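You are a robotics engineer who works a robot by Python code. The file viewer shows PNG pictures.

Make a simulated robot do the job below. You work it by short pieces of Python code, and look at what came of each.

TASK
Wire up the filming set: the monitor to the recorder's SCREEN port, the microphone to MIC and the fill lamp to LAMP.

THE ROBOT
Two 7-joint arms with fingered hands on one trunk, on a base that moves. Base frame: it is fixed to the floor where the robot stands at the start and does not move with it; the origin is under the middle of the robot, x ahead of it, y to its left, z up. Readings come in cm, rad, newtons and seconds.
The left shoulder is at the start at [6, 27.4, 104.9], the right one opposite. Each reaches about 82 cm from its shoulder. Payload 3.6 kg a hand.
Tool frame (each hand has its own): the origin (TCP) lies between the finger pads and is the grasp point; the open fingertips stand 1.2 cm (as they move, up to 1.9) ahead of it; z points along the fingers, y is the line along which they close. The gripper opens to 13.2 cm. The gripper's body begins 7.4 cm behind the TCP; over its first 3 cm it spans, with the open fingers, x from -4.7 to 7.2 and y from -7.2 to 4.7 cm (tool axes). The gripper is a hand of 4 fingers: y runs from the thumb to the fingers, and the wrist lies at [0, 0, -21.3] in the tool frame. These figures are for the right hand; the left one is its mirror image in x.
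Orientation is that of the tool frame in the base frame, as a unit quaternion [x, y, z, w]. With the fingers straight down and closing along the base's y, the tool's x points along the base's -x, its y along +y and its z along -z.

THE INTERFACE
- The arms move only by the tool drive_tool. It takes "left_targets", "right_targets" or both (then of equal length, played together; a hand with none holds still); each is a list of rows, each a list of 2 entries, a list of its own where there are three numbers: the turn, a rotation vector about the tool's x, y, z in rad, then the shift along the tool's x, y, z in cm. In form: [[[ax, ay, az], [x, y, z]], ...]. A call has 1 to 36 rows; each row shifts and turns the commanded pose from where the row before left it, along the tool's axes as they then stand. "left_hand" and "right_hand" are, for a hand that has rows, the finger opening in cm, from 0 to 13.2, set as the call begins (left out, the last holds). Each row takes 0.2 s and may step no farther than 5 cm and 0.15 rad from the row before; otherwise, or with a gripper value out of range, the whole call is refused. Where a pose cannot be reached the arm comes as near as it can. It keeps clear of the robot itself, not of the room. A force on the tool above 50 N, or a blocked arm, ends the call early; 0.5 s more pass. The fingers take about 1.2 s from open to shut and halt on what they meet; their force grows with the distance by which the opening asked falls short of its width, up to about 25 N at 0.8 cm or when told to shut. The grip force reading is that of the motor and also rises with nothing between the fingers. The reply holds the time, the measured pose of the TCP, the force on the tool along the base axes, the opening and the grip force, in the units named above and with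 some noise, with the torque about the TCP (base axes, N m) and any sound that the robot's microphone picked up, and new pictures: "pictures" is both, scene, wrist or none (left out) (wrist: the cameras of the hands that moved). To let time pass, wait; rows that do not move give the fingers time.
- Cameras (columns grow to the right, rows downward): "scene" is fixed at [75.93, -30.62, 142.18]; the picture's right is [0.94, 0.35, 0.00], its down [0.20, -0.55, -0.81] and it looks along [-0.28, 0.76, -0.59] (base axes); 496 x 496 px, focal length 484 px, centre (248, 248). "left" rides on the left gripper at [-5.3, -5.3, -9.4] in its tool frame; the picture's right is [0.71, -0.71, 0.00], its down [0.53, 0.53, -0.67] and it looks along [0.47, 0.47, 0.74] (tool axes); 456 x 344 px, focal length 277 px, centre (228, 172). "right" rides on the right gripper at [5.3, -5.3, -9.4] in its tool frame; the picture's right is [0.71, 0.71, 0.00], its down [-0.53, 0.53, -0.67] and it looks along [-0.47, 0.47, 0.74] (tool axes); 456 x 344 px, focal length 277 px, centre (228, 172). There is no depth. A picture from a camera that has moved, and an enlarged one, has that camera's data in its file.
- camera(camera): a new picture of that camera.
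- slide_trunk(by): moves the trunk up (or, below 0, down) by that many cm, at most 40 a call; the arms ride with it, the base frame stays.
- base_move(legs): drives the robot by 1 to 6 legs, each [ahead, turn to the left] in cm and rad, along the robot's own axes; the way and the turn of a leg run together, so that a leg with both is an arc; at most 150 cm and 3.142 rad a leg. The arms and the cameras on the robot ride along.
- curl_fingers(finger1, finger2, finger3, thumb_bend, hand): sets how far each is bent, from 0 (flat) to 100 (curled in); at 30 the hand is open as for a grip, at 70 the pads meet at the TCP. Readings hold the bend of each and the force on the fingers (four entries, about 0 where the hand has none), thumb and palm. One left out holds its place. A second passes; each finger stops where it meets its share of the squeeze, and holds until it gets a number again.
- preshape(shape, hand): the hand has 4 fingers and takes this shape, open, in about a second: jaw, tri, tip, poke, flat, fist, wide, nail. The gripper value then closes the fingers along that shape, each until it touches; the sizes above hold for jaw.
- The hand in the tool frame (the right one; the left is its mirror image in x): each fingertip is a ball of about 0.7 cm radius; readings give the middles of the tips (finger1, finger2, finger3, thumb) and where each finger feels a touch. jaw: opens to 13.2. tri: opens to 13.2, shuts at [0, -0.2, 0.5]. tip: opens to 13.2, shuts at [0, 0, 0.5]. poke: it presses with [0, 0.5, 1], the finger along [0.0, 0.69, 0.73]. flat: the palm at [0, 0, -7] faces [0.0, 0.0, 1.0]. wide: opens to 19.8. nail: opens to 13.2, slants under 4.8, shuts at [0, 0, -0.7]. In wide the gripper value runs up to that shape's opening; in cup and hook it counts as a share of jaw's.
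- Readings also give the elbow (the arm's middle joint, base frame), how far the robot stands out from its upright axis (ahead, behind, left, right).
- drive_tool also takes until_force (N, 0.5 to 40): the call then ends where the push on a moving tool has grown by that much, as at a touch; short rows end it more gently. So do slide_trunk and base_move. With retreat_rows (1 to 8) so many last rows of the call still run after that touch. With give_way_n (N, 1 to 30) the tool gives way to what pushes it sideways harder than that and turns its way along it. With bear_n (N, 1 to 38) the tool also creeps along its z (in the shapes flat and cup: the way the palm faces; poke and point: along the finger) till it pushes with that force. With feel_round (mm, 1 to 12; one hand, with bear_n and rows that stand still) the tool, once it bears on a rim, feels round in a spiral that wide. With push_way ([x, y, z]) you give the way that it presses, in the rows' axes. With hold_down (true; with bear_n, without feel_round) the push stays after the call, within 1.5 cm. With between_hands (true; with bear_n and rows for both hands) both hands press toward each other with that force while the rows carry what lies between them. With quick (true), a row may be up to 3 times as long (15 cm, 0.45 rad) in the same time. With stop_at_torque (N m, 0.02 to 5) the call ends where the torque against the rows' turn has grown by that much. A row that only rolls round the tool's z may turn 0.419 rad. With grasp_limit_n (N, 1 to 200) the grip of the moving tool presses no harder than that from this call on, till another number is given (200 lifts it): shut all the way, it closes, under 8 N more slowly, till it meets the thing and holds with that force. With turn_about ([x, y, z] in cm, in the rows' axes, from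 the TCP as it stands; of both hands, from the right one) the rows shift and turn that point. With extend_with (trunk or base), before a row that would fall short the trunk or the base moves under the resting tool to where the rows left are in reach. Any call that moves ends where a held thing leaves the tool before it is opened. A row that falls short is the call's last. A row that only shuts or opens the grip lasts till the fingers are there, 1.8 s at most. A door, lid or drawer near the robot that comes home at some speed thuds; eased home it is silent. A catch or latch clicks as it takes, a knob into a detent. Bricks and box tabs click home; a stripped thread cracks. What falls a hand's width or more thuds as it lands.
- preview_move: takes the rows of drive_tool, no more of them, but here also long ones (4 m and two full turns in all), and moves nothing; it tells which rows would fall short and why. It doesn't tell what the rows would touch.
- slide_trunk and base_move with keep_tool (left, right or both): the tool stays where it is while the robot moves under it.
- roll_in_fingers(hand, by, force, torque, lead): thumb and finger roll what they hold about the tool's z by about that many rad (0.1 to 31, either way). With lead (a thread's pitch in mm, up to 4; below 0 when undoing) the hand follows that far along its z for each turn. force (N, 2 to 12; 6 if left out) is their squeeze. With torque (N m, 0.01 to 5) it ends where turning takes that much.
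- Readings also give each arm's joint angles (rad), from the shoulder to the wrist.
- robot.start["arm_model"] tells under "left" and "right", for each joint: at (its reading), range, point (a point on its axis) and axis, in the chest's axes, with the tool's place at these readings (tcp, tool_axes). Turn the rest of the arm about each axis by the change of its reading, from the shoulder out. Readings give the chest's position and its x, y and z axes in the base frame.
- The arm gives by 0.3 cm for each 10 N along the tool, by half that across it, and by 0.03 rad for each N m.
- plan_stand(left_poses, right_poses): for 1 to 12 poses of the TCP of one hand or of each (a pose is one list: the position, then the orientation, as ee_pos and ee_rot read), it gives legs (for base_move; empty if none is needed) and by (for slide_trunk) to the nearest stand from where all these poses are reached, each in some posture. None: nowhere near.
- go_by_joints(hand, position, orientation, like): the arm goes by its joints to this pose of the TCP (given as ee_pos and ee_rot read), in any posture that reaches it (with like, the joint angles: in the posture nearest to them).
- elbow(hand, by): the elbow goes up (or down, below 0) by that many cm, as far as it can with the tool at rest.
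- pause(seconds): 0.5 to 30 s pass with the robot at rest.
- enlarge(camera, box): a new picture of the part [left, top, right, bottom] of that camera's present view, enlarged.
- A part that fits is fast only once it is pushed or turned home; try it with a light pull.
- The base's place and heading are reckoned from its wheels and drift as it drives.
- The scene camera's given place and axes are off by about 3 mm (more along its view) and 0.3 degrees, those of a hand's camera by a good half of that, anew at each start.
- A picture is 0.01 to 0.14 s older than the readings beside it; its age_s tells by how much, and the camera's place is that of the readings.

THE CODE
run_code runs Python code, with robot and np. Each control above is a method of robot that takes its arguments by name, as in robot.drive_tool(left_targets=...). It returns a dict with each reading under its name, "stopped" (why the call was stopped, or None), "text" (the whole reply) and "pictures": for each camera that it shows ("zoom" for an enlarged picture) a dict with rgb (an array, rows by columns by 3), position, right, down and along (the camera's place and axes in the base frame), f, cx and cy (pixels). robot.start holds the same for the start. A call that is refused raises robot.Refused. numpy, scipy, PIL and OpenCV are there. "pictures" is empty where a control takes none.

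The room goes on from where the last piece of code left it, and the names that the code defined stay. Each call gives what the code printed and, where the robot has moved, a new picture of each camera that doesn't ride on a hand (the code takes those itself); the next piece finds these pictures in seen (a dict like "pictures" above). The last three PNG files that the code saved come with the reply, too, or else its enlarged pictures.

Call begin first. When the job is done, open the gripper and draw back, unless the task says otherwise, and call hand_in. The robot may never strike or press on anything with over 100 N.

Request:
begin()

```text
The code runs in /workdir/runs/start0.
t: 0.0
left_ee_pos: [45.8, 28.22, 112.12]
left_ee_rot: [0.001, 1.0, 0.0, -0.001]
left_contact_force: [0.4, -0.1, -0.3]
left_ft_torque: [0.0, 0.0, -0.02]
left_grip_width: 13.18
left_grasp_force: 0.0
left_shape: jaw
left_bend: [30.0, 30.0, 30.0, 30.0]
left_finger forces: [0.1, 0.0, 0.0, 0.1, 0.0, 0.0]
left_fingertips: [[-7.3, -0.01, 0.52], [0.03, 7.37, 0.52], [7.19, -0.02, 0.49], [-0.07, -7.27, 0.46]]
left_joint angles: [2.058, 1.18, -1.244, 1.44, -1.107, 2.011, -0.737]
left_elbow: [26.71, 45.35, 120.15]
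right_ee_pos: [41.46, 6.01, 112.89]
right_ee_rot: [0.001, 1.0, 0.0, 0.0]
right_contact_force: [-0.2, -0.1, -0.8]
right_ft_torque: [-0.02, 0.0, 0.0]
right_grip_width: 13.19
right_grasp_force: 0.0
right_shape: jaw
right_bend: [30.0, 30.0, 30.0, 30.0]
right_finger forces: [0.0, 0.0, 0.0, 0.0, 0.1, 0.2]
right_fingertips: [[7.16, -0.05, 0.48], [-0.02, 7.17, 0.52], [-7.2, 0.1, 0.4], [-0.01, -7.25, 0.53]]
right_joint angles: [2.241, 0.257, -1.037, 0.878, 1.909, -2.011, -0.311]
right_elbow: [30.87, -17.46, 121.61]
trunk travel left (down, up): [-30.0, 37.6]
robot x, y, heading: [0.31, -0.12, 0.002]
stands out: [53.8, 25.0, 52.1, 34.8]
chest position: [2.25, -0.02, 102.33]
chest axes: [[0.9953, 0.0, -0.0964], [0.0, 1.0, -0.0001], [0.0964, 0.0001, 0.9953]]
at 0 s; pictures: scene
```

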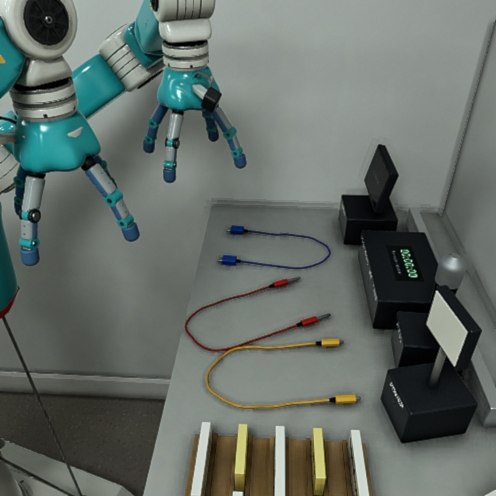

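```python
from PIL import Image
import os
print(robot.start.keys())
print(robot.start['arm_model'])
def save(p,name,s=1):
    im=Image.fromarray(p['rgb'].astype(np.uint8))
    if s!=1: im=im.resize((int(im.width*s),int(im.height*s)),Image.LANCZOS)
    im.save(name)
r=robot.enlarge(camera='scene',box=[170,130,496,496]); print(r['text']); save(r['pictures']['zoom'],'a.png')
r=robot.camera(camera='left'); print(r['pictures'].keys()); pl=r['pictures']['left']; save(pl,'b.png',2)
r=robot.camera(camera='right'); pr=r['pictures']['right']; save(pr,'c.png',2)
print({k:v for k,v in pl.items() if k!='rgb'})
```

```text
dict_keys(['stopped', 'text', 't', 'left_ee_pos', 'left_ee_rot', 'left_contact_force', 'left_ft_torque', 'left_grip_width', 'left_grasp_force', 'left_shape', 'left_bend', 'left_finger forces', 'left_fingertips', 'left_joint angles', 'left_elbow', 'right_ee_pos', 'right_ee_rot', 'right_contact_force', 'right_ft_torque', 'right_grip_width', 'right_grasp_force', 'right_shape', 'right_bend', 'right_finger forces', 'right_fingertips', 'right_joint angles', 'right_elbow', 'trunk travel left (down, up)', 'robot x, y, heading', 'stands out', 'chest position', 'chest axes', 'pictures', 'arm_model'])
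{'left': {'at': [2.05809, 1.17984, -1.24425, 1.44025, -1.10671, 2.01097, -0.73583], 'range': [[-1.15192, 2.96706], [-0.40143, 2.56563], [-2.56563, 2.56563], [0.03491, 2.51327], [-2.86234, 2.86234], [-2.00713, 2.00713], [-3.00197, 3.00197]], 'point': [[1.88, 21.45, 0.14], [3.66, 27.38, 2.97], [8.92, 33.45, 7.77], [22.65, 45.38, 20.21], [29.28, 41.36, 25.98], [40.32, 28.23, 35.43], [40.84, 28.23, 29.96]], 'axis': [[0.0003, -0.9553, -0.2956], [-0.4691, -0.2612, 0.8436], [-0.5626, -0.648, -0.5134], [0.6627, 0.0178, -0.7487], [-0.5633, 0.6706, -0.4827], [0.7379, 0.6711, 0.0713], [-0.0963, 0.0001, 0.9954]], 'slides': [False, False, False, False, False, False, False], 'tcp': [42.36, 28.22, 14.24], 'tool_axes': [[-0.9954, 0.0001, -0.0963], [0.0001, 1.0, -0.0001], [0.0963, -0.0001, -0.9954]]}, 'right': {'at': [2.24135, 0.25639, -1.0376, 0.87825, 1.90869, -2.01097, -0.30997], 'range': [[-1.15192, 2.96706], [-0.40143, 2.56563], [-2.56563, 2.56563], [0.03491, 2.51327], [-2.86234, 2.86234], [-2.00713, 2.00713], [-3.00197, 3.00197]], 'point': [[1.89, -21.46, 0.14], [3.46, -27.3, 3.26], [10.78, -25.2, 8.69], [26.86, -17.56, 21.69], [31.41, -10.85, 26.95], [35.98, 6.02, 35.78], [36.51, 6.02, 30.3]], 'axis': [[-0.0003, -0.9554, 0.2955], [0.6221, -0.2315, -0.7479], [0.7822, 0.225, 0.581], [-0.5186, -0.2817, 0.8073], [0.2337, 0.8615, 0.4507], [0.9479, -0.3051, 0.0918], [0.0964, 0.0001, -0.9953]], 'slides': [False, False, False, False, False, False, False], 'tcp': [38.04, 6.02, 14.59], 'tool_axes': [[-0.9953, 0.0001, -0.0964], [0.0001, 1.0, 0.0001], [0.0964, 0.0001, -0.9953]]}}
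1.36 times; it has an f, cx and cy of its own
dict_keys(['left'])
{'position': array([ 51.19,  22.82, 121.5 ]), 'right': array([-0.7076, -0.7066,  0.0016]), 'down': array([-0.5242,  0.5266,  0.6692]), 'along': array([-0.4737,  0.4728, -0.7431]), 'f': 277.2, 'cx': 228.0, 'cy': 172.0, 'age_s': 0.014}
at 0 s; pictures: a.png, b.png, c.png
```

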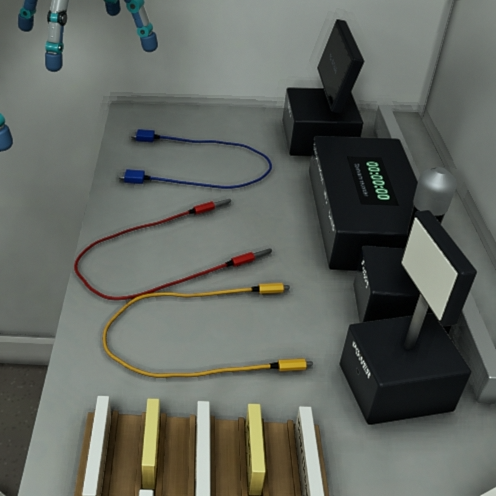

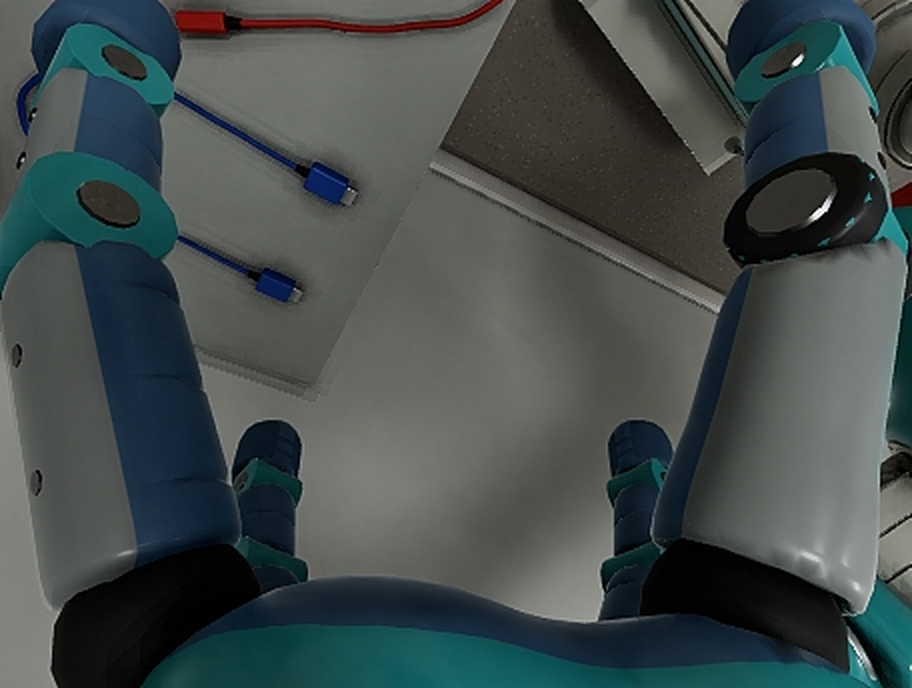

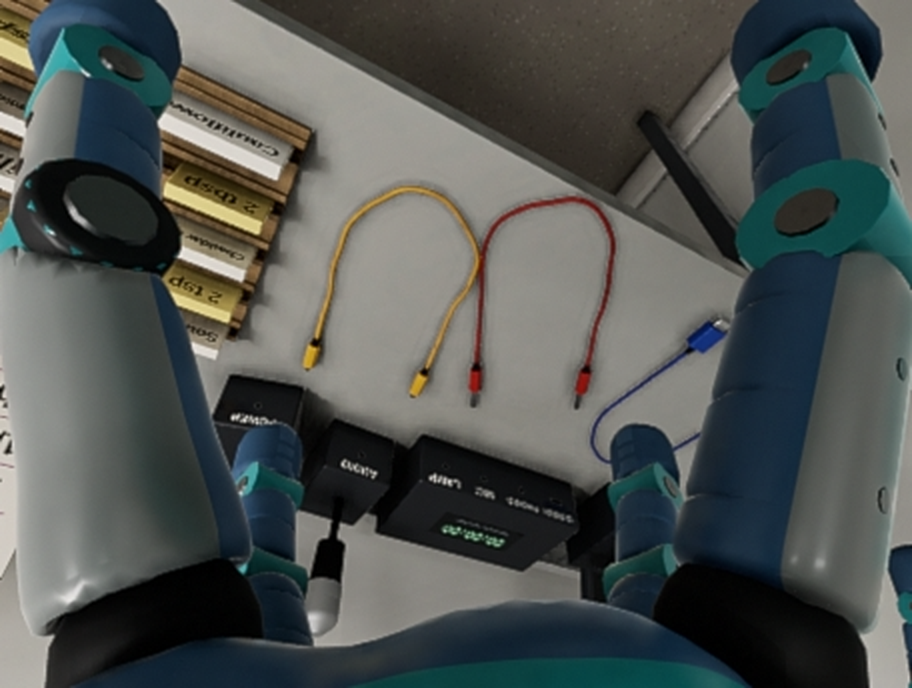

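```python
def ray(p,u,v):
    d=np.array(p['along'])+np.array(p['right'])*(u-p['cx'])/p['f']+np.array(p['down'])*(v-p['cy'])/p['f']
    return np.array(p['position'],float),d/np.linalg.norm(d)
def proj(p,X):
    d=np.array(X,float)-p['position']
    M=np.array([p['right'],p['down'],p['along']]).T
    a=np.linalg.solve(M,d)
    return np.array([p['cx']+p['f']*a[0]/a[2],p['cy']+p['f']*a[1]/a[2]])
def onz(p,u,v,z):
    o,d=ray(p,u,v); return o+d*(z-o[2])/d[2]
def tri(*obs):
    A=np.zeros((3,3));b=np.zeros(3);rs=[]
    for p,u,v in obs:
        o,d=ray(p,u,v);P=np.eye(3)-np.outer(d,d);A+=P;b+=P@o;rs.append((o,P))
    X=np.linalg.solve(A,b)
    return X,[round(float(np.linalg.norm(P@(X-o))),2) for o,P in rs]
def zoom(cam,box,name=None,s=1):
    r=robot.enlarge(camera=cam,box=box);p=r['pictures']['zoom']
    if name: save(p,name,s)
    return p
np.set_printoptions(precision=2,suppress=True)
ps=robot.camera(camera='scene')['pictures']['scene']
z1=zoom('right',[180,200,300,290],'a.png',2)
z2=zoom('right',[95,165,215,255],'b.png',2)
z3=zoom('scene',[200,210,370,420],'c.png',2)
print(z1['rgb'].shape,z3['rgb'].shape)
print({k:v for k,v in ps.items() if k!='rgb'})
print({k:v for k,v in pr.items() if k!='rgb'})
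```

```text
(344, 456, 3) (496, 496, 3)
{'position': array([ 75.93, -30.62, 142.18]), 'right': array([0.94, 0.35, 0.  ]), 'down': array([ 0.2 , -0.55, -0.81]), 'along': array([-0.28,  0.76, -0.59]), 'f': 484.2, 'cx': 248.0, 'cy': 248.0, 'age_s': 0.087}
{'position': array([ 35.99,   0.76, 122.32]), 'right': array([-0.71,  0.71,  0.  ]), 'down': array([0.53, 0.53, 0.67]), 'along': array([ 0.47,  0.47, -0.74]), 'f': 277.2, 'cx': 228.0, 'cy': 172.0, 'age_s': 0.039}
at 0 s; pictures: a.png, b.png, c.png
```

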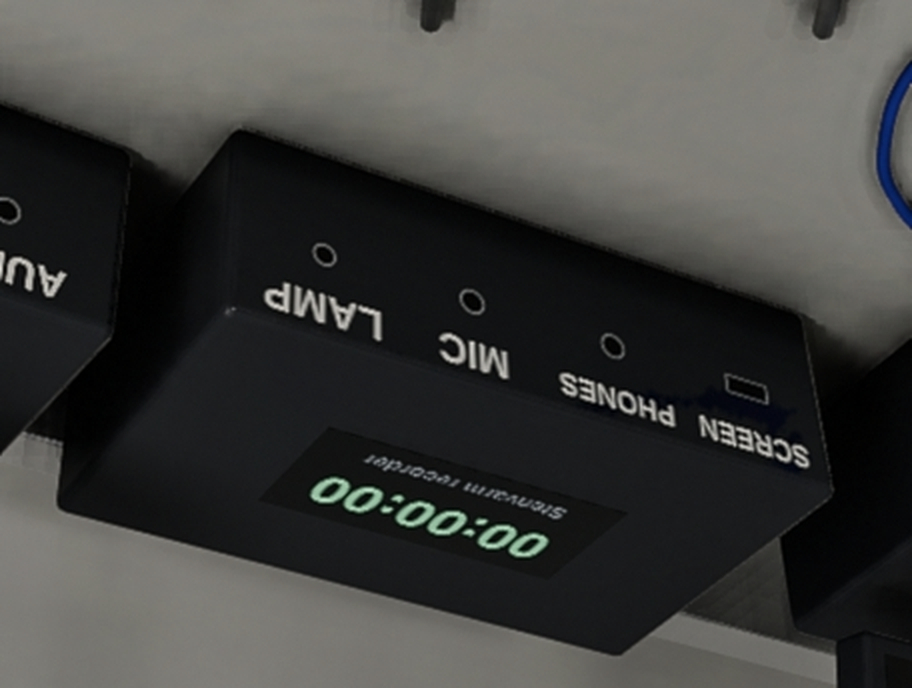

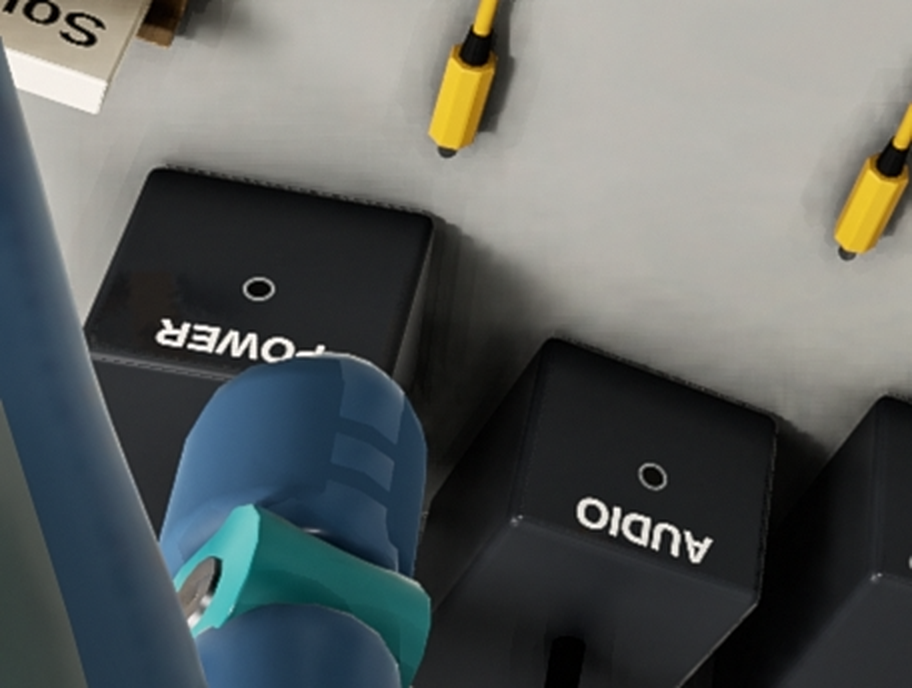

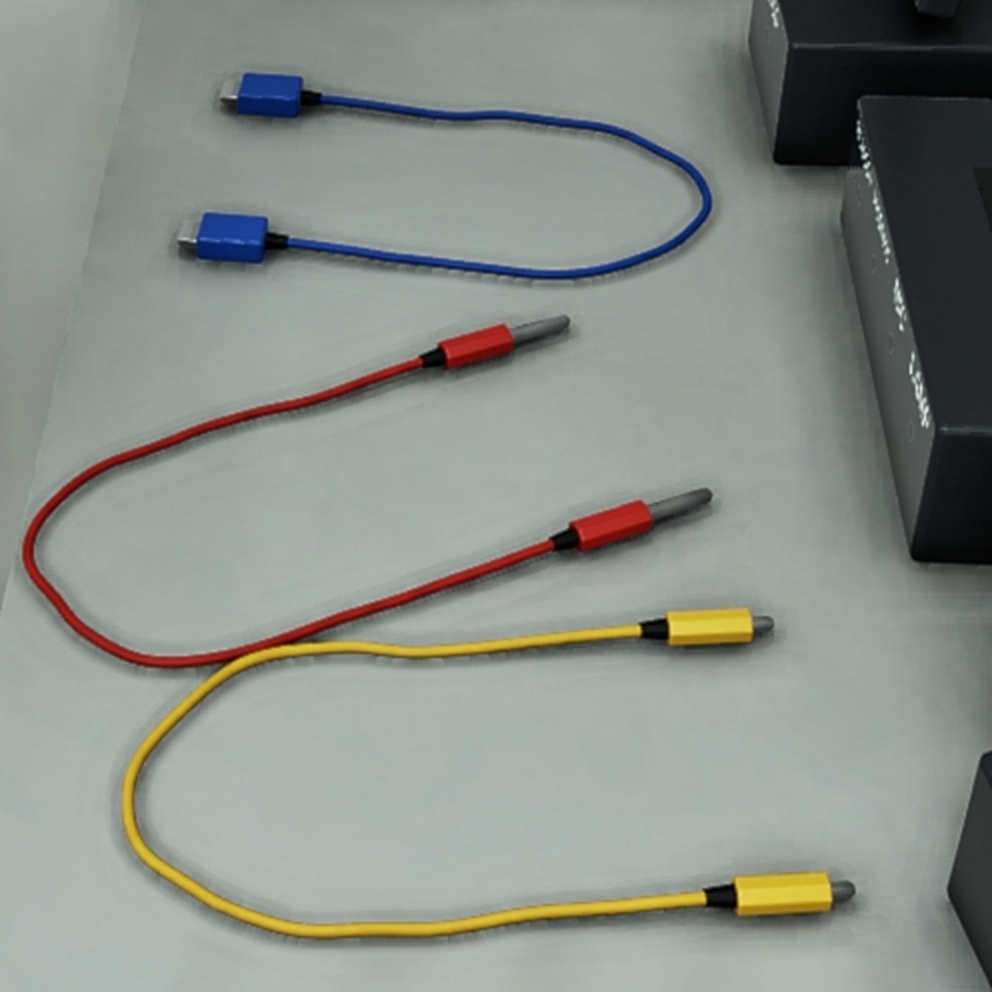

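```python
np.set_printoptions(precision=3,suppress=True)
print({k:v for k,v in ps.items() if k!='rgb'})
for n,a,b in [('yA',(312,355),(785,895)),('yB',(420,383),(710,628)),('rA',(476,380),(610,523)),('rB',(582,382),(477,347)),('bA',(708,335),(233,238))]:
    print(n,tri((pr,a[0]/2,a[1]/2),(z3,b[0]/2,b[1]/2)))
print(tri((pl,328/2,185/2),(z3,233/2,238/2)),tri((pl,276/2,286/2),(z3,271/2,95/2)))
z4=zoom('scene',[330,180,450,300],'a.png',2)
z5=zoom('scene',[350,280,490,450],'b.png',2)
z6=zoom('right',[270,215,330,290],'c.png',2)
```

```text
{'position': array([ 75.93, -30.62, 142.18]), 'right': array([0.938, 0.346, 0.   ]), 'down': array([ 0.203, -0.551, -0.81 ]), 'along': array([-0.28 ,  0.759, -0.587]), 'f': 484.2, 'cx': 248.0, 'cy': 248.0, 'age_s': 0.087}
yA (array([74.009, 17.879, 80.361]), [0.1, 0.1])
yB (array([69.227, 28.585, 80.246]), [0.15, 0.15])
rA (array([64.494, 32.408, 80.414]), [0.16, 0.16])
rB (array([56.635, 40.732, 80.346]), [0.19, 0.19])
bA (array([43.851, 44.976, 79.616]), [0.14, 0.14])
(array([44.072, 44.346, 79.961]), [0.02, 0.02]) (array([41.425, 55.979, 79.752]), [0.07, 0.07])
at 0 s; pictures: a.png, b.png, c.png
```

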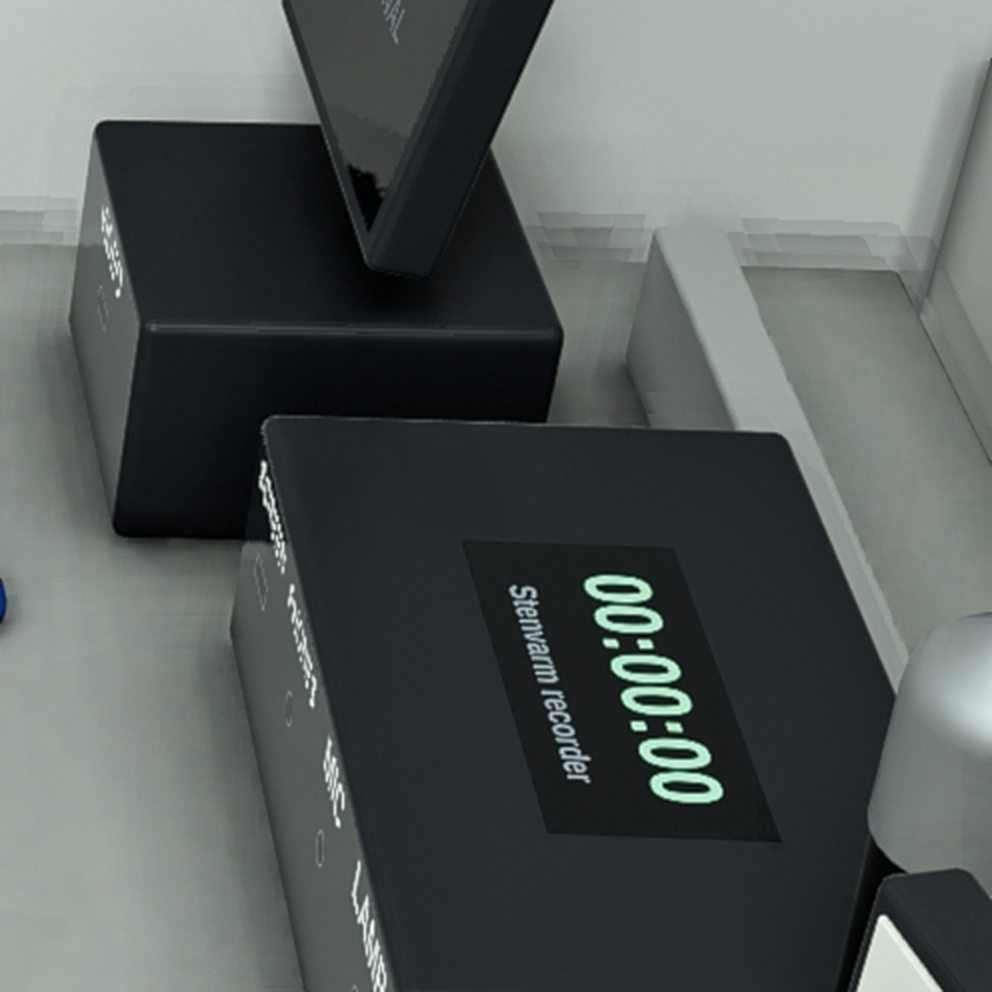

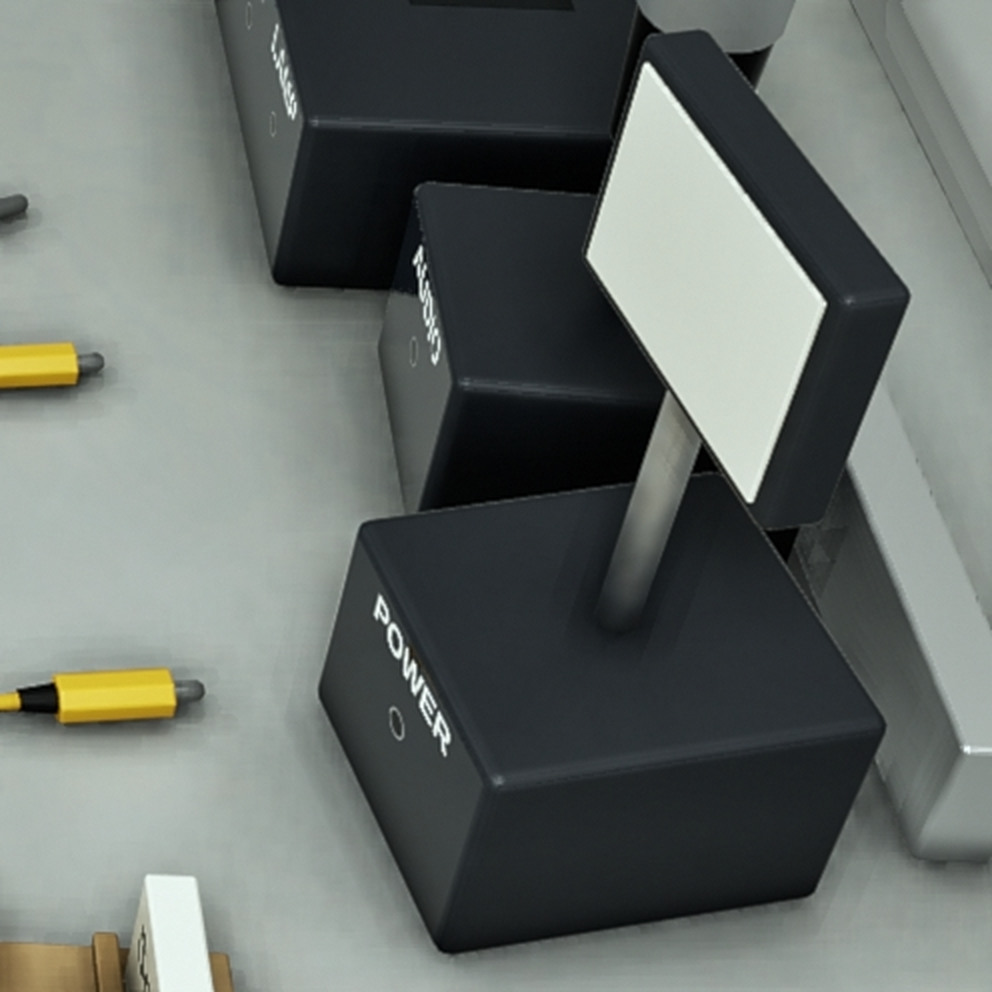

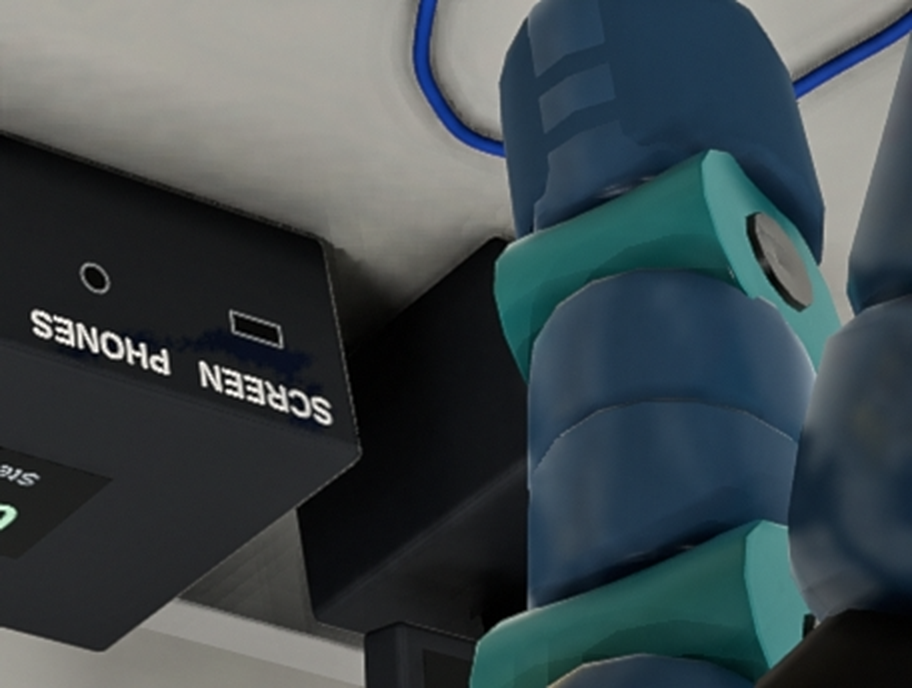

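```python
def T(n,*o):
    X,e=tri(*[(p,u/2,v/2) for p,u,v in o]); print(n,X,e); return X
T('SCREEN',(z1,746,388),(z4,261,583))
T('PHONES',(z1,612,346),(z4,289,709))
T('MIC',(z1,472,301),(z4,319,849),(z5,248,15))
T('LAMP',(z1,324,254),(z5,273,124))
T('AUDIO',(z2,652,476),(z5,413,352))
T('POWER',(z2,258,289),(z5,397,724))
T('rec top near',(z1,229,312),(z5,312,121))
T('rec bot near',(z1,238,129),(z5,275,284))
T('rec top far',(z1,832,490),(z4,267,420))
T('rec bot far',(z1,803,313),(z4,231,635))
T('mic top near',(z2,515,521),(z5,459,383))
T('mic top far',(z2,759,600),(z5,417,186))
T('mic bot far',(z2,777,420),(z5,378,349))
T('lamp bot far',(z2,434,214),(z5,319,691))
T('lamp bot near',(z2,157,168),(z5,443,951))
T('lamp top near',(z2,86,350),(z5,497,781))
for n,u,v in [('table near',143,495),('table far',210,205)]:
    print(n,onz(ps,u,v,79.3))
for n,u,v,z in [('mon bot near',115,535,79.3),('mon bot far',70,322,79.3),('mon top near',148,327,86.2),('mon top far',97,123,86.2),('mon port',103,308,83.3)]:
    print(n,onz(z4,u/2,v/2,z))
```

```text
SCREEN [70.058 52.665 83.676] [0.22, 0.22]
PHONES [71.546 47.649 83.755] [0.18, 0.18]
MIC [73.015 42.621 83.74 ] [0.22, 0.12, 0.1]
LAMP [74.547 37.684 83.785] [0.15, 0.15]
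AUDIO [79.632 29.428 83.846] [0.13, 0.13]
POWER [80.642 16.671 83.901] [0.09, 0.09]
rec top near [75.665 34.946 86.615] [0.17, 0.17]
rec bot near [75.608 34.867 79.948] [0.15, 0.15]
rec top far [69.315 55.607 86.485] [0.19, 0.19]
rec bot far [69.309 55.802 79.641] [0.21, 0.21]
mic top near [80.713 25.825 86.707] [0.15, 0.15]
mic top far [78.851 33.226 86.636] [0.2, 0.2]
mic bot far [78.896 33.257 79.958] [0.18, 0.18]
lamp bot far [78.911 20.221 79.888] [0.06, 0.06]
lamp bot near [82.742 13.546 80.033] [0.06, 0.06]
lamp top near [82.736 13.685 86.602] [0.07, 0.07]
table near [52.034 -5.248 79.3  ]
table far [30.522 64.748 79.3  ]
mon bot near [65.56  59.327 79.3  ]
mon bot far [62.236 69.49  79.3  ]
mon top near [65.684 58.966 86.2  ]
mon top far [62.329 69.043 86.2  ]
mon port [63.811 64.143 83.3  ]
at 0 s; pictures: none, as the robot has not moved
```

```python
def tips(r,h='right'): print(r[h+'_shape'],r[h+'_grip_width'],r[h+'_bend'],np.array(r[h+'_fingertips']).round(1).tolist(),r[h+'_finger forces'])
Z=[[0,0,0],[0,0,0]]
r=robot.preshape(shape='tip',hand='right'); tips(r)
r=robot.drive_tool(right_targets=[Z]*5,right_hand=3); tips(r)
a=zoom('scene',[0,80,200,280],'a.png')
r=robot.drive_tool(right_targets=[Z]*5,right_hand=1.3); tips(r)
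save(robot.camera(camera='right')['pictures']['right'],'b.png',2)
r=robot.preshape(shape='nail',hand='right'); tips(r)
r=robot.drive_tool(right_targets=[Z]*5,right_hand=3); tips(r)
r=robot.drive_tool(right_targets=[Z]*5,right_hand=1.3); tips(r)
a=zoom('scene',[0,80,200,280],'c.png')
print(r['text'])
```

```text
tip 13.2 [7.0, 30.0, 7.0, 23.0] [[9.4, 0.0, -0.8], [-0.0, 7.2, 0.5], [-9.4, 0.1, -0.8], [-0.0, -7.2, 0.5]] [0.0, 0.1, 0.1, 0.0, 0.0, 0.0]
tip 3.03 [9.0, 62.0, 9.0, 61.0] [[9.2, -0.0, -0.6], [-0.0, 2.2, 0.5], [-9.3, 0.0, -0.6], [0.0, -2.2, 0.4]] [0.0, 0.1, 0.1, 0.0, 0.1, 0.0]
tip 1.3 [8.0, 67.0, 8.0, 66.0] [[9.4, -0.0, -0.8], [-0.0, 1.3, 0.5], [-9.4, -0.0, -0.8], [-0.0, -1.3, 0.5]] [0.0, 0.0, 0.0, 0.0, 0.0, 0.1]
nail 13.18 [5.0, 31.0, 5.0, 31.0] [[9.6, 0.0, -1.0], [0.1, 7.1, 0.7], [-9.6, 0.0, -1.0], [0.0, -7.2, 0.6]] [0.0, 0.0, 0.0, 0.0, 0.0, 0.0]
nail 3.02 [6.0, 66.0, 6.0, 54.0] [[9.5, -0.1, -0.8], [0.0, 2.1, -0.7], [-9.6, -0.0, -0.8], [0.0, -2.2, -0.6]] [0.0, 0.0, 0.1, 0.0, 0.1, 0.0]
nail 1.34 [7.0, 72.0, 7.0, 60.0] [[9.4, -0.0, -0.6], [0.0, 1.3, -0.7], [-9.4, 0.0, -0.7], [0.0, -1.2, -0.7]] [0.0, 0.0, 0.0, 0.0, 0.0, 0.0]
t: 12.1
left_ee_pos: [45.86, 28.22, 112.07]
left_ee_rot: [0.001, 1.0, 0.0, -0.001]
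left_contact_force: [-0.8, 0.2, 0.7]
left_mean force: [-0.12, -0.04, -0.05]
left_ft_torque: [-0.01, 0.0, 0.0]
left_grip_width: 13.18
left_grasp_force: 0.1
left_shape: jaw
left_bend: [30.0, 30.0, 30.0, 30.0]
left_finger forces: [0.0, 0.0, 0.1, 0.0, 0.1, 0.0]
left_fingertips: [[-7.3, -0.01, 0.52], [0.03, 7.37, 0.52], [7.19, -0.02, 0.49], [-0.07, -7.27, 0.46]]
left_joint angles: [2.056, 1.18, -1.244, 1.442, -1.107, 2.009, -0.735]
left_elbow: [26.71, 45.35, 120.15]
right_ee_pos: [41.34, 6.03, 113.1]
right_ee_rot: [0.001, 1.0, 0.0, 0.0]
right_contact_force: [0.5, 0.2, -1.1]
right_mean force: [0.0, -0.13, 0.06]
right_ft_torque: [-0.03, 0.05, 0.01]
right_grip_width: 1.34
right_grasp_force: 0.2
right_shape: nail
right_bend: [7.0, 72.0, 7.0, 60.0]
right_finger forces: [0.0, 0.0, 0.0, 0.0, 0.0, 0.0]
right_fingertips: [[9.37, -0.02, -0.64], [0.0, 1.27, -0.71], [-9.43, 0.05, -0.68], [0.04, -1.21, -0.67]]
right_joint angles: [2.244, 0.257, -1.035, 0.878, 1.911, -2.014, -0.307]
right_elbow: [30.93, -17.46, 121.24]
right joints allow a turn about the tool's z of: [3.491, -2.618]
trunk travel left (down, up): [-30.0, 37.6]
robot x, y, heading: [0.31, -0.12, 0.002]
stands out: [53.8, 25.0, 52.1, 34.8]
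chest position: [2.25, -0.02, 102.33]
chest axes: [[0.9953, 0.0, -0.0964], [0.0, 1.0, -0.0001], [0.0964, 0.0, 0.9953]]
at 12 s; pictures: scene, a.png, b.png, c.png
```

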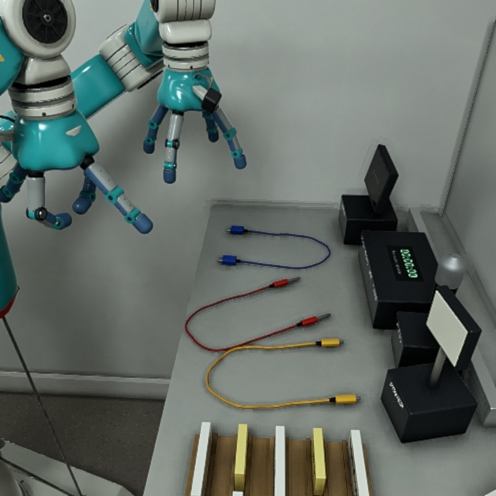

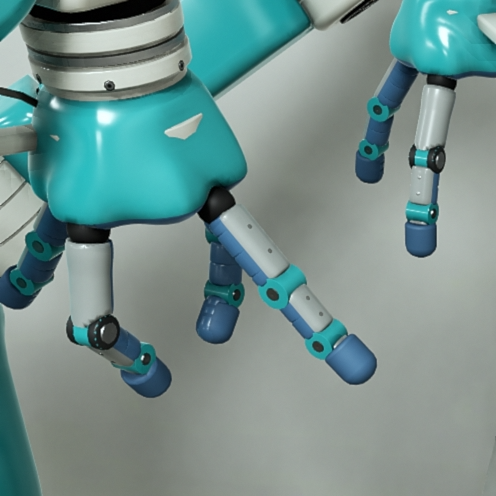

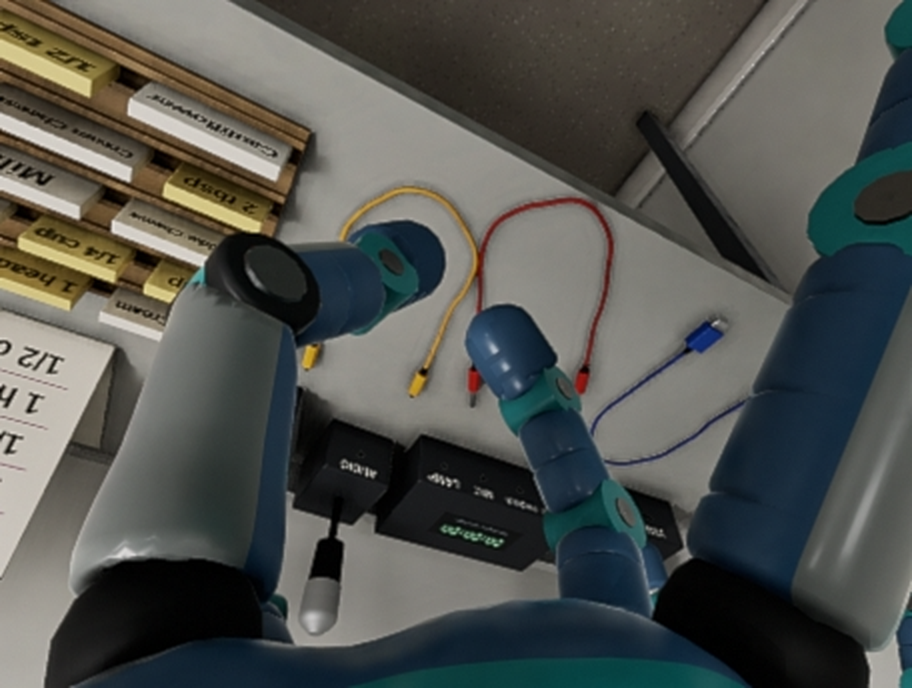

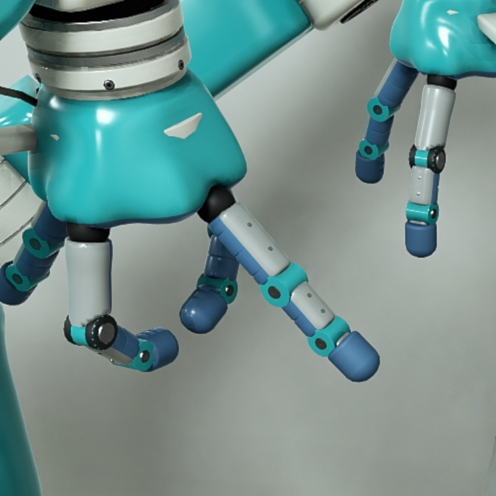

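```python
r=robot.preshape(shape='tip',hand='right'); tips(r)
r=robot.drive_tool(right_targets=[Z]*5,right_hand=3); tips(r)
for b in [0,20,40,50,60,80,90,100]:
    r=robot.curl_fingers(finger3=b,hand='right'); print(b,end=' '); tips(r)
a=zoom('scene',[0,80,200,280],'a.png')
save(robot.camera(camera='right')['pictures']['right'],'b.png',2)
r=robot.curl_fingers(finger1=100,hand='right'); tips(r)
a=zoom('scene',[0,80,200,280],'c.png')
```

```text
tip 12.8 [7.0, 31.0, 7.0, 32.0] [[9.3, -0.0, -0.7], [-0.0, 7.1, 0.6], [-9.3, -0.0, -0.8], [0.0, -7.2, 0.6]] [0.1, 0.0, 0.1, 0.0, 0.1, 0.0]
tip 2.91 [11.0, 61.0, 11.0, 61.0] [[9.0, -0.1, -0.3], [0.0, 2.2, 0.5], [-9.0, -0.0, -0.5], [-0.1, -2.2, 0.5]] [0.0, 0.0, 0.0, 0.0, 0.1, 0.0]
0 fingers 8.21 [7.0, 61.0, 0.0, 61.0] [[9.4, -0.0, -0.8], [0.0, 2.2, 0.5], [-9.8, 0.0, -1.1], [-0.1, -2.2, 0.5]] [0.0, 0.0, 0.0, 0.0, 0.0, 0.0]
20 fingers 8.21 [7.0, 61.0, 17.0, 61.0] [[9.4, -0.0, -0.8], [0.0, 2.2, 0.5], [-8.6, 0.0, -0.1], [-0.1, -2.2, 0.5]] [0.0, 0.0, 0.0, 0.0, 0.0, 0.0]
40 fingers 8.21 [7.0, 61.0, 37.0, 61.0] [[9.4, -0.0, -0.8], [0.0, 2.2, 0.5], [-6.2, 0.0, 0.6], [-0.1, -2.2, 0.5]] [0.0, 0.0, 0.0, 0.0, 0.0, 0.0]
50 fingers 8.21 [7.0, 61.0, 50.0, 61.0] [[9.4, -0.0, -0.8], [0.0, 2.2, 0.5], [-4.0, 0.0, 0.5], [-0.1, -2.2, 0.5]] [0.1, 0.0, 0.0, 0.0, 0.1, 0.1]
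60 fingers 8.22 [7.0, 61.0, 60.0, 61.0] [[9.4, -0.0, -0.8], [0.0, 2.2, 0.5], [-2.4, -0.0, 0.6], [-0.1, -2.2, 0.5]] [0.0, 0.0, 0.0, 0.0, 0.0, 0.0]
80 fingers 8.22 [7.0, 61.0, 77.0, 61.0] [[9.4, -0.0, -0.8], [0.0, 2.2, 0.5], [0.3, 0.0, -0.5], [-0.1, -2.2, 0.5]] [0.0, 0.1, 0.1, 0.1, 0.1, 0.1]
90 fingers 8.22 [7.0, 61.0, 89.0, 61.0] [[9.4, -0.0, -0.8], [0.0, 2.2, 0.5], [1.6, -0.1, -2.1], [-0.1, -2.2, 0.5]] [0.1, 0.0, 0.0, 0.1, 0.0, 0.0]
100 fingers 8.22 [7.0, 61.0, 99.0, 61.0] [[9.4, -0.0, -0.8], [0.0, 2.2, 0.5], [1.7, -0.0, -3.7], [-0.1, -2.2, 0.5]] [0.0, 0.0, 0.0, 0.0, 0.0, 0.0]
fingers 4.0 [42.0, 61.0, 100.0, 61.0] [[5.0, 0.1, 1.2], [0.0, 2.2, 0.5], [1.8, -0.0, -3.9], [-0.1, -2.2, 0.5]] [0.1, 0.0, 0.1, 0.0, 0.1, 0.0]
at 25 s; pictures: scene, a.png, b.png, c.png
```

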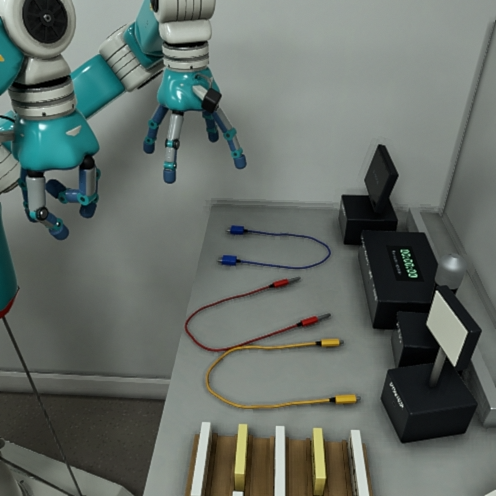

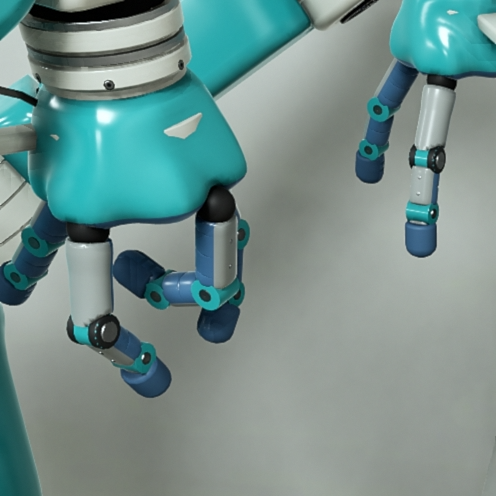

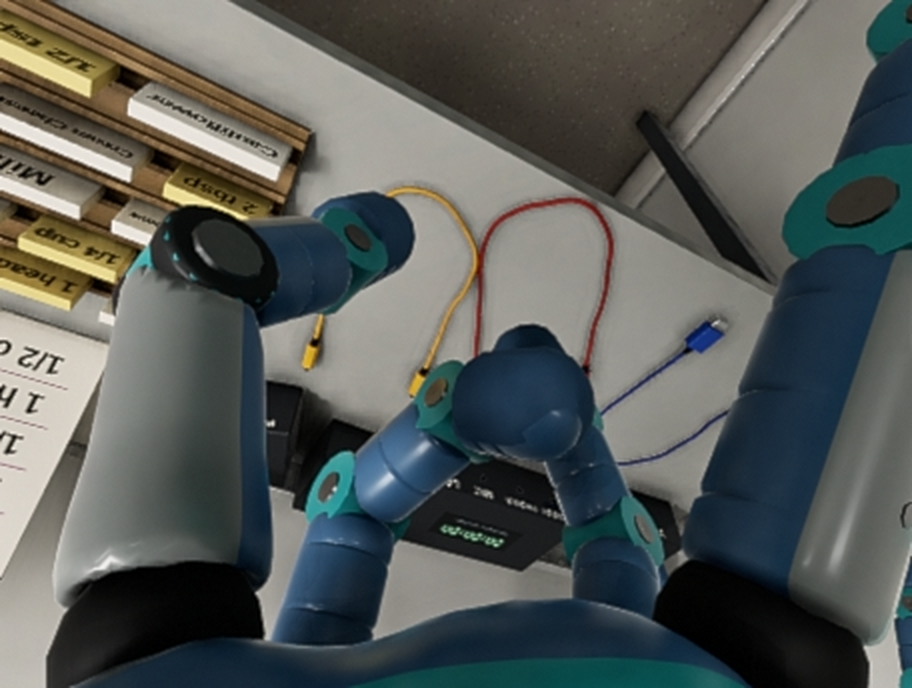

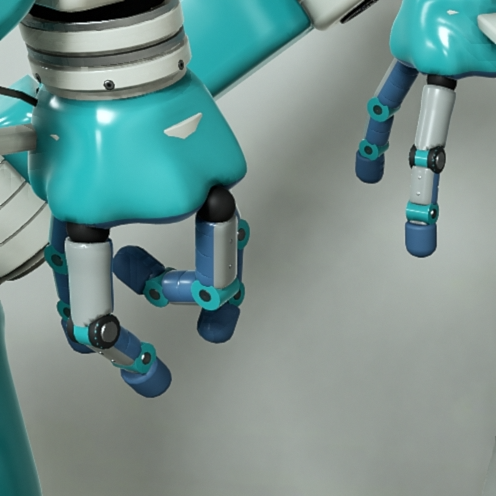

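```python
from scipy.spatial.transform import Rotation as Rot
S={'r':None}
def st():
    S['r']=robot.pause(seconds=0.5); return S['r']
def pose(h,r=None):
    r=r or S['r']
    return np.array(r[h+'_ee_pos'],float),Rot.from_quat(r[h+'_ee_rot'])
def mkrows(p0,R0,p1,R1,step=3.0,astep=0.12,rv=None,n=None):
    if rv is None: rv=(R0.inv()*R1).as_rotvec()
    d=np.array(p1,float)-p0
    if n is None: n=int(max(1,np.ceil(np.linalg.norm(d)/step),np.ceil(np.linalg.norm(rv)/astep)))
    rows=[]
    for i in range(n):
        Ri=R0*Rot.from_rotvec(rv*i/n)
        rows.append([(rv/n).tolist(),Ri.inv().apply(d/n).tolist()])
    return rows
def brief(h,r=None):
    r=r or S['r']
    p,R=pose(h,r)
    print(h,'pos',p.round(2),'x',R.apply([1,0,0]).round(3),'z',R.apply([0,0,1]).round(3),'F',r.get(h+'_mean force',r[h+'_contact_force']),'w',r[h+'_grip_width'],'ff',r[h+'_finger forces'],'stop',r['stopped'])
def drive(h,rows,**k):
    for i in range(0,len(rows),36):
        r=robot.drive_tool(**{h+'_targets':rows[i:i+36]},**k); S['r']=r
        if r['stopped']: break
    return r
def goto(h,p1,R1=None,step=3.0,astep=0.12,rv=None,quiet=False,**k):
    p0,R0=pose(h)
    if R1 is None: R1=R0
    if p1 is None: p1=p0
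    r=drive(h,mkrows(p0,R0,p1,R1,step,astep,rv),**k)
    if not quiet:
        brief(h); p,R=pose(h); print('   err',(p-p1).round(2),round((R.inv()*R1).magnitude(),3))
    return r
def prev(h,p1,R1,rv=None):
    p0,R0=pose(h)
    r=robot.preview_move(**{h+'_targets':mkrows(p0,R0,p1,R1,5,0.15,rv)}); print(r['text']); return r
def cam(h,name=None,s=2):
    p=robot.camera(camera=h)['pictures'][h]
    if name: save(p,name,s)
    return p
r=robot.preshape(shape='wide',hand='right'); tips(r)
st()
p,R=pose('right')
goto('right',p+[0,-12,0],R)
p,R=pose('right')
goto('right',p,R*Rot.from_rotvec([0,0,-1.9]))
pa=cam('right','a.png')
print(S['r']['text'])
```

```text
wide 19.36 [0.0, 0.0, 0.0, 7.0] [[10.4, 0.0, -1.7], [-0.1, 10.3, -1.6], [-10.0, 0.0, -1.4], [0.0, -10.3, -1.6]] [0.0, 0.0, 0.1, 0.1, 0.0, 0.1]
right pos [ 41.1   -6.06 112.84] x [-1.     0.002  0.   ] z [ 0.     0.002 -1.   ] F [0.3, 0.1, -0.4] w 19.49 ff [0.0, 0.1, 0.1, 0.0, 0.0, 0.1] stop None
   err [-0.24 -0.09 -0.26] 0.002
right pos [ 41.42  -5.93 113.02] x [ 0.327 -0.945 -0.003] z [-0.007  0.    -1.   ] F [0.2, -0.7, 0.0] w 19.54 ff [0.0, 0.0, 0.1, 0.1, 0.0, 0.1] stop None
   err [0.32 0.13 0.18] 0.009
t: 31.6
left_ee_pos: [45.78, 28.22, 112.09]
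left_ee_rot: [0.001, 1.0, 0.0, -0.001]
left_contact_force: [-0.2, 0.2, 0.1]
left_ft_torque: [0.0, 0.0, -0.04]
left_grip_width: 13.18
left_grasp_force: 0.1
left_shape: jaw
left_bend: [30.0, 30.0, 30.0, 30.0]
left_finger forces: [0.1, 0.1, 0.0, 0.0, 0.1, 0.1]
left_fingertips: [[-7.3, -0.01, 0.52], [0.03, 7.37, 0.52], [7.19, -0.02, 0.49], [-0.07, -7.27, 0.46]]
left_joint angles: [2.058, 1.178, -1.244, 1.44, -1.107, 2.011, -0.735]
left_elbow: [26.71, 45.35, 120.15]
right_ee_pos: [41.42, -5.93, 113.02]
right_ee_rot: [0.814, -0.58, -0.003, 0.002]
right_contact_force: [0.2, -0.7, 0.0]
right_ft_torque: [0.02, -0.03, -0.04]
right_grip_width: 19.54
right_grasp_force: 0.1
right_shape: wide
right_bend: [0.0, 0.0, 0.0, 2.0]
right_finger forces: [0.0, 0.0, 0.1, 0.1, 0.0, 0.1]
right_fingertips: [[10.35, 0.07, -1.76], [0.03, 10.41, -1.71], [-10.43, 0.01, -1.83], [0.03, -10.52, -1.84]]
right_joint angles: [2.269, 0.705, -1.314, 1.332, 2.199, -1.861, -2.241]
right_elbow: [29.95, -30.89, 124.76]
right joints allow a turn about the tool's z of: [5.585, -0.873]
trunk travel left (down, up): [-30.0, 37.6]
robot x, y, heading: [0.31, -0.12, 0.002]
stands out: [53.8, 25.0, 52.0, 37.0]
chest position: [2.23, -0.03, 102.33]
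chest axes: [[0.9954, 0.0, -0.0961], [0.0, 1.0, 0.0], [0.0961, 0.0, 0.9954]]
at 32 s; pictures: scene, a.png
```

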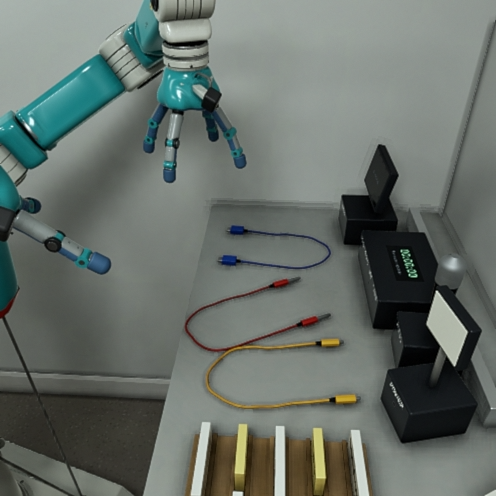

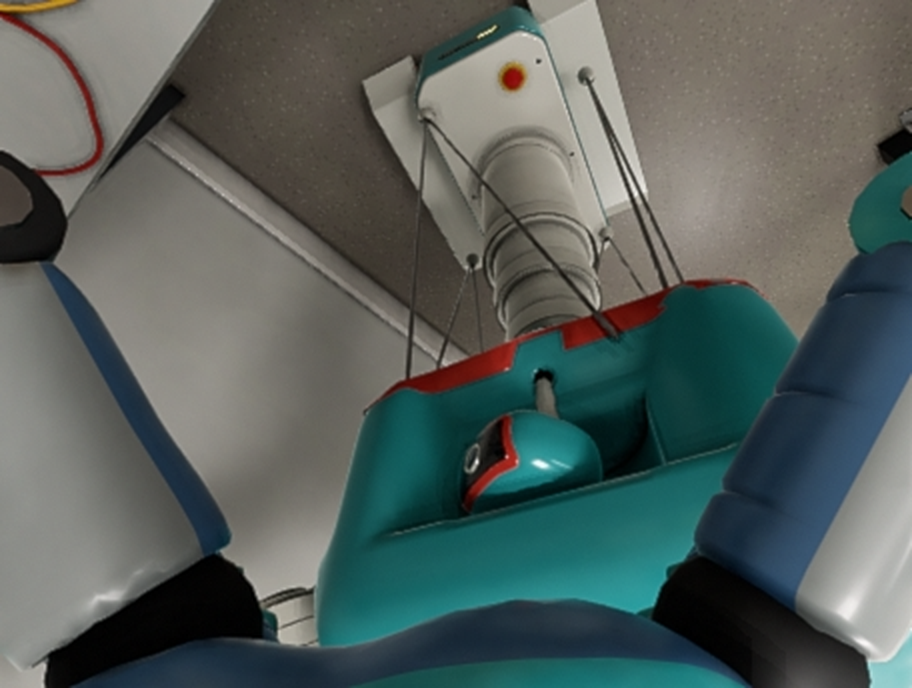

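```python
TH=np.radians(17.0)
N=np.array([np.cos(TH),np.sin(TH),0]);Tt=np.array([-np.sin(TH),np.cos(TH),0]);UP=np.array([0,0,1.])
def nt(X): X=np.array(X,float); return np.array([X@N,X@Tt,X[2]])
def W(n,t,z): return n*N+t*Tt+z*UP
for u,v in [(160,125),(300,228),(465,355)]:
    print('wall foot',nt(onz(pa,u/2,v/2,0)))
print('leg',nt(onz(pa,178/2,92/2,0)),'black',nt(onz(pa,885/2,150/2,0)))
for u,v in [(365,80),(600,0),(525,10),(420,70)]:
    print('base',onz(pa,u/2,v/2,10),onz(pa,u/2,v/2,25))
for u,v in [(365,410),(750,285)]:
    print('chest',onz(pa,u/2,v/2,80),onz(pa,u/2,v/2,85),onz(pa,u/2,v/2,90))
print('table corner',nt(onz(pl,320/2,390/2,79.6)),nt(onz(pl,200/2,350/2,79.6)))
print(tri((pa,365/2,410/2),(ps,12,305)))
p,R=pose('right')
goto('right',p,R*Rot.from_rotvec([0,0,2.6]),rv=np.array([0,0,2.6]))
pa2=cam('right','a.png')
goto('right',p,R*Rot.from_rotvec([0,0,4.0]),rv=np.array([0,0,1.4]))
pa3=cam('right','b.png')
```

```text
wall foot [53.864 55.879  0.   ]
wall foot [17.487 54.501  0.   ]
wall foot [-43.045  53.837   0.   ]
leg [54.638 46.581  0.   ] black [-60.979 -58.696   0.   ]
base [25.37  21.138 10.   ] [28.418 17.102 25.   ]
base [ 18.514 -22.951  10.   ] [ 22.477 -21.103  25.   ]
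base [ 22.858 -10.584  10.   ] [ 26.241 -10.387  25.   ]
base [22.318 10.846 10.   ] [25.773  8.183 25.   ]
chest [ 8.994 21.66  80.   ] [13.619 18.031 85.   ] [18.243 14.403 90.   ]
chest [  8.152 -20.499  80.   ] [ 12.876 -19.156  85.   ] [ 17.6   -17.813  90.   ]
table corner [47.896 53.153 79.6  ] [60.707 53.173 79.6  ]
(array([-5.545, 31.236, 64.312]), [1.61, 1.61])
right pos [ 41.4   -5.91 113.15] x [-0.762  0.647  0.002] z [-0.002  0.001 -1.   ] F [-0.2, -0.1, -0.4] w 19.55 ff [0.0, 0.0, 0.1, 0.1, 0.0, 0.0] stop None
   err [-0.02  0.02  0.13] 0.009
right pos [ 41.45  -5.88 112.93] x [0.504 0.864 0.003] z [ 0.003  0.002 -1.   ] F [-0.1, -0.6, -0.6] w 19.55 ff [0.1, 0.1, 0.0, 0.1, 0.0, 0.1] stop None
   err [ 0.03  0.05 -0.09] 0.011
at 39 s; pictures: scene, a.png, b.png
```

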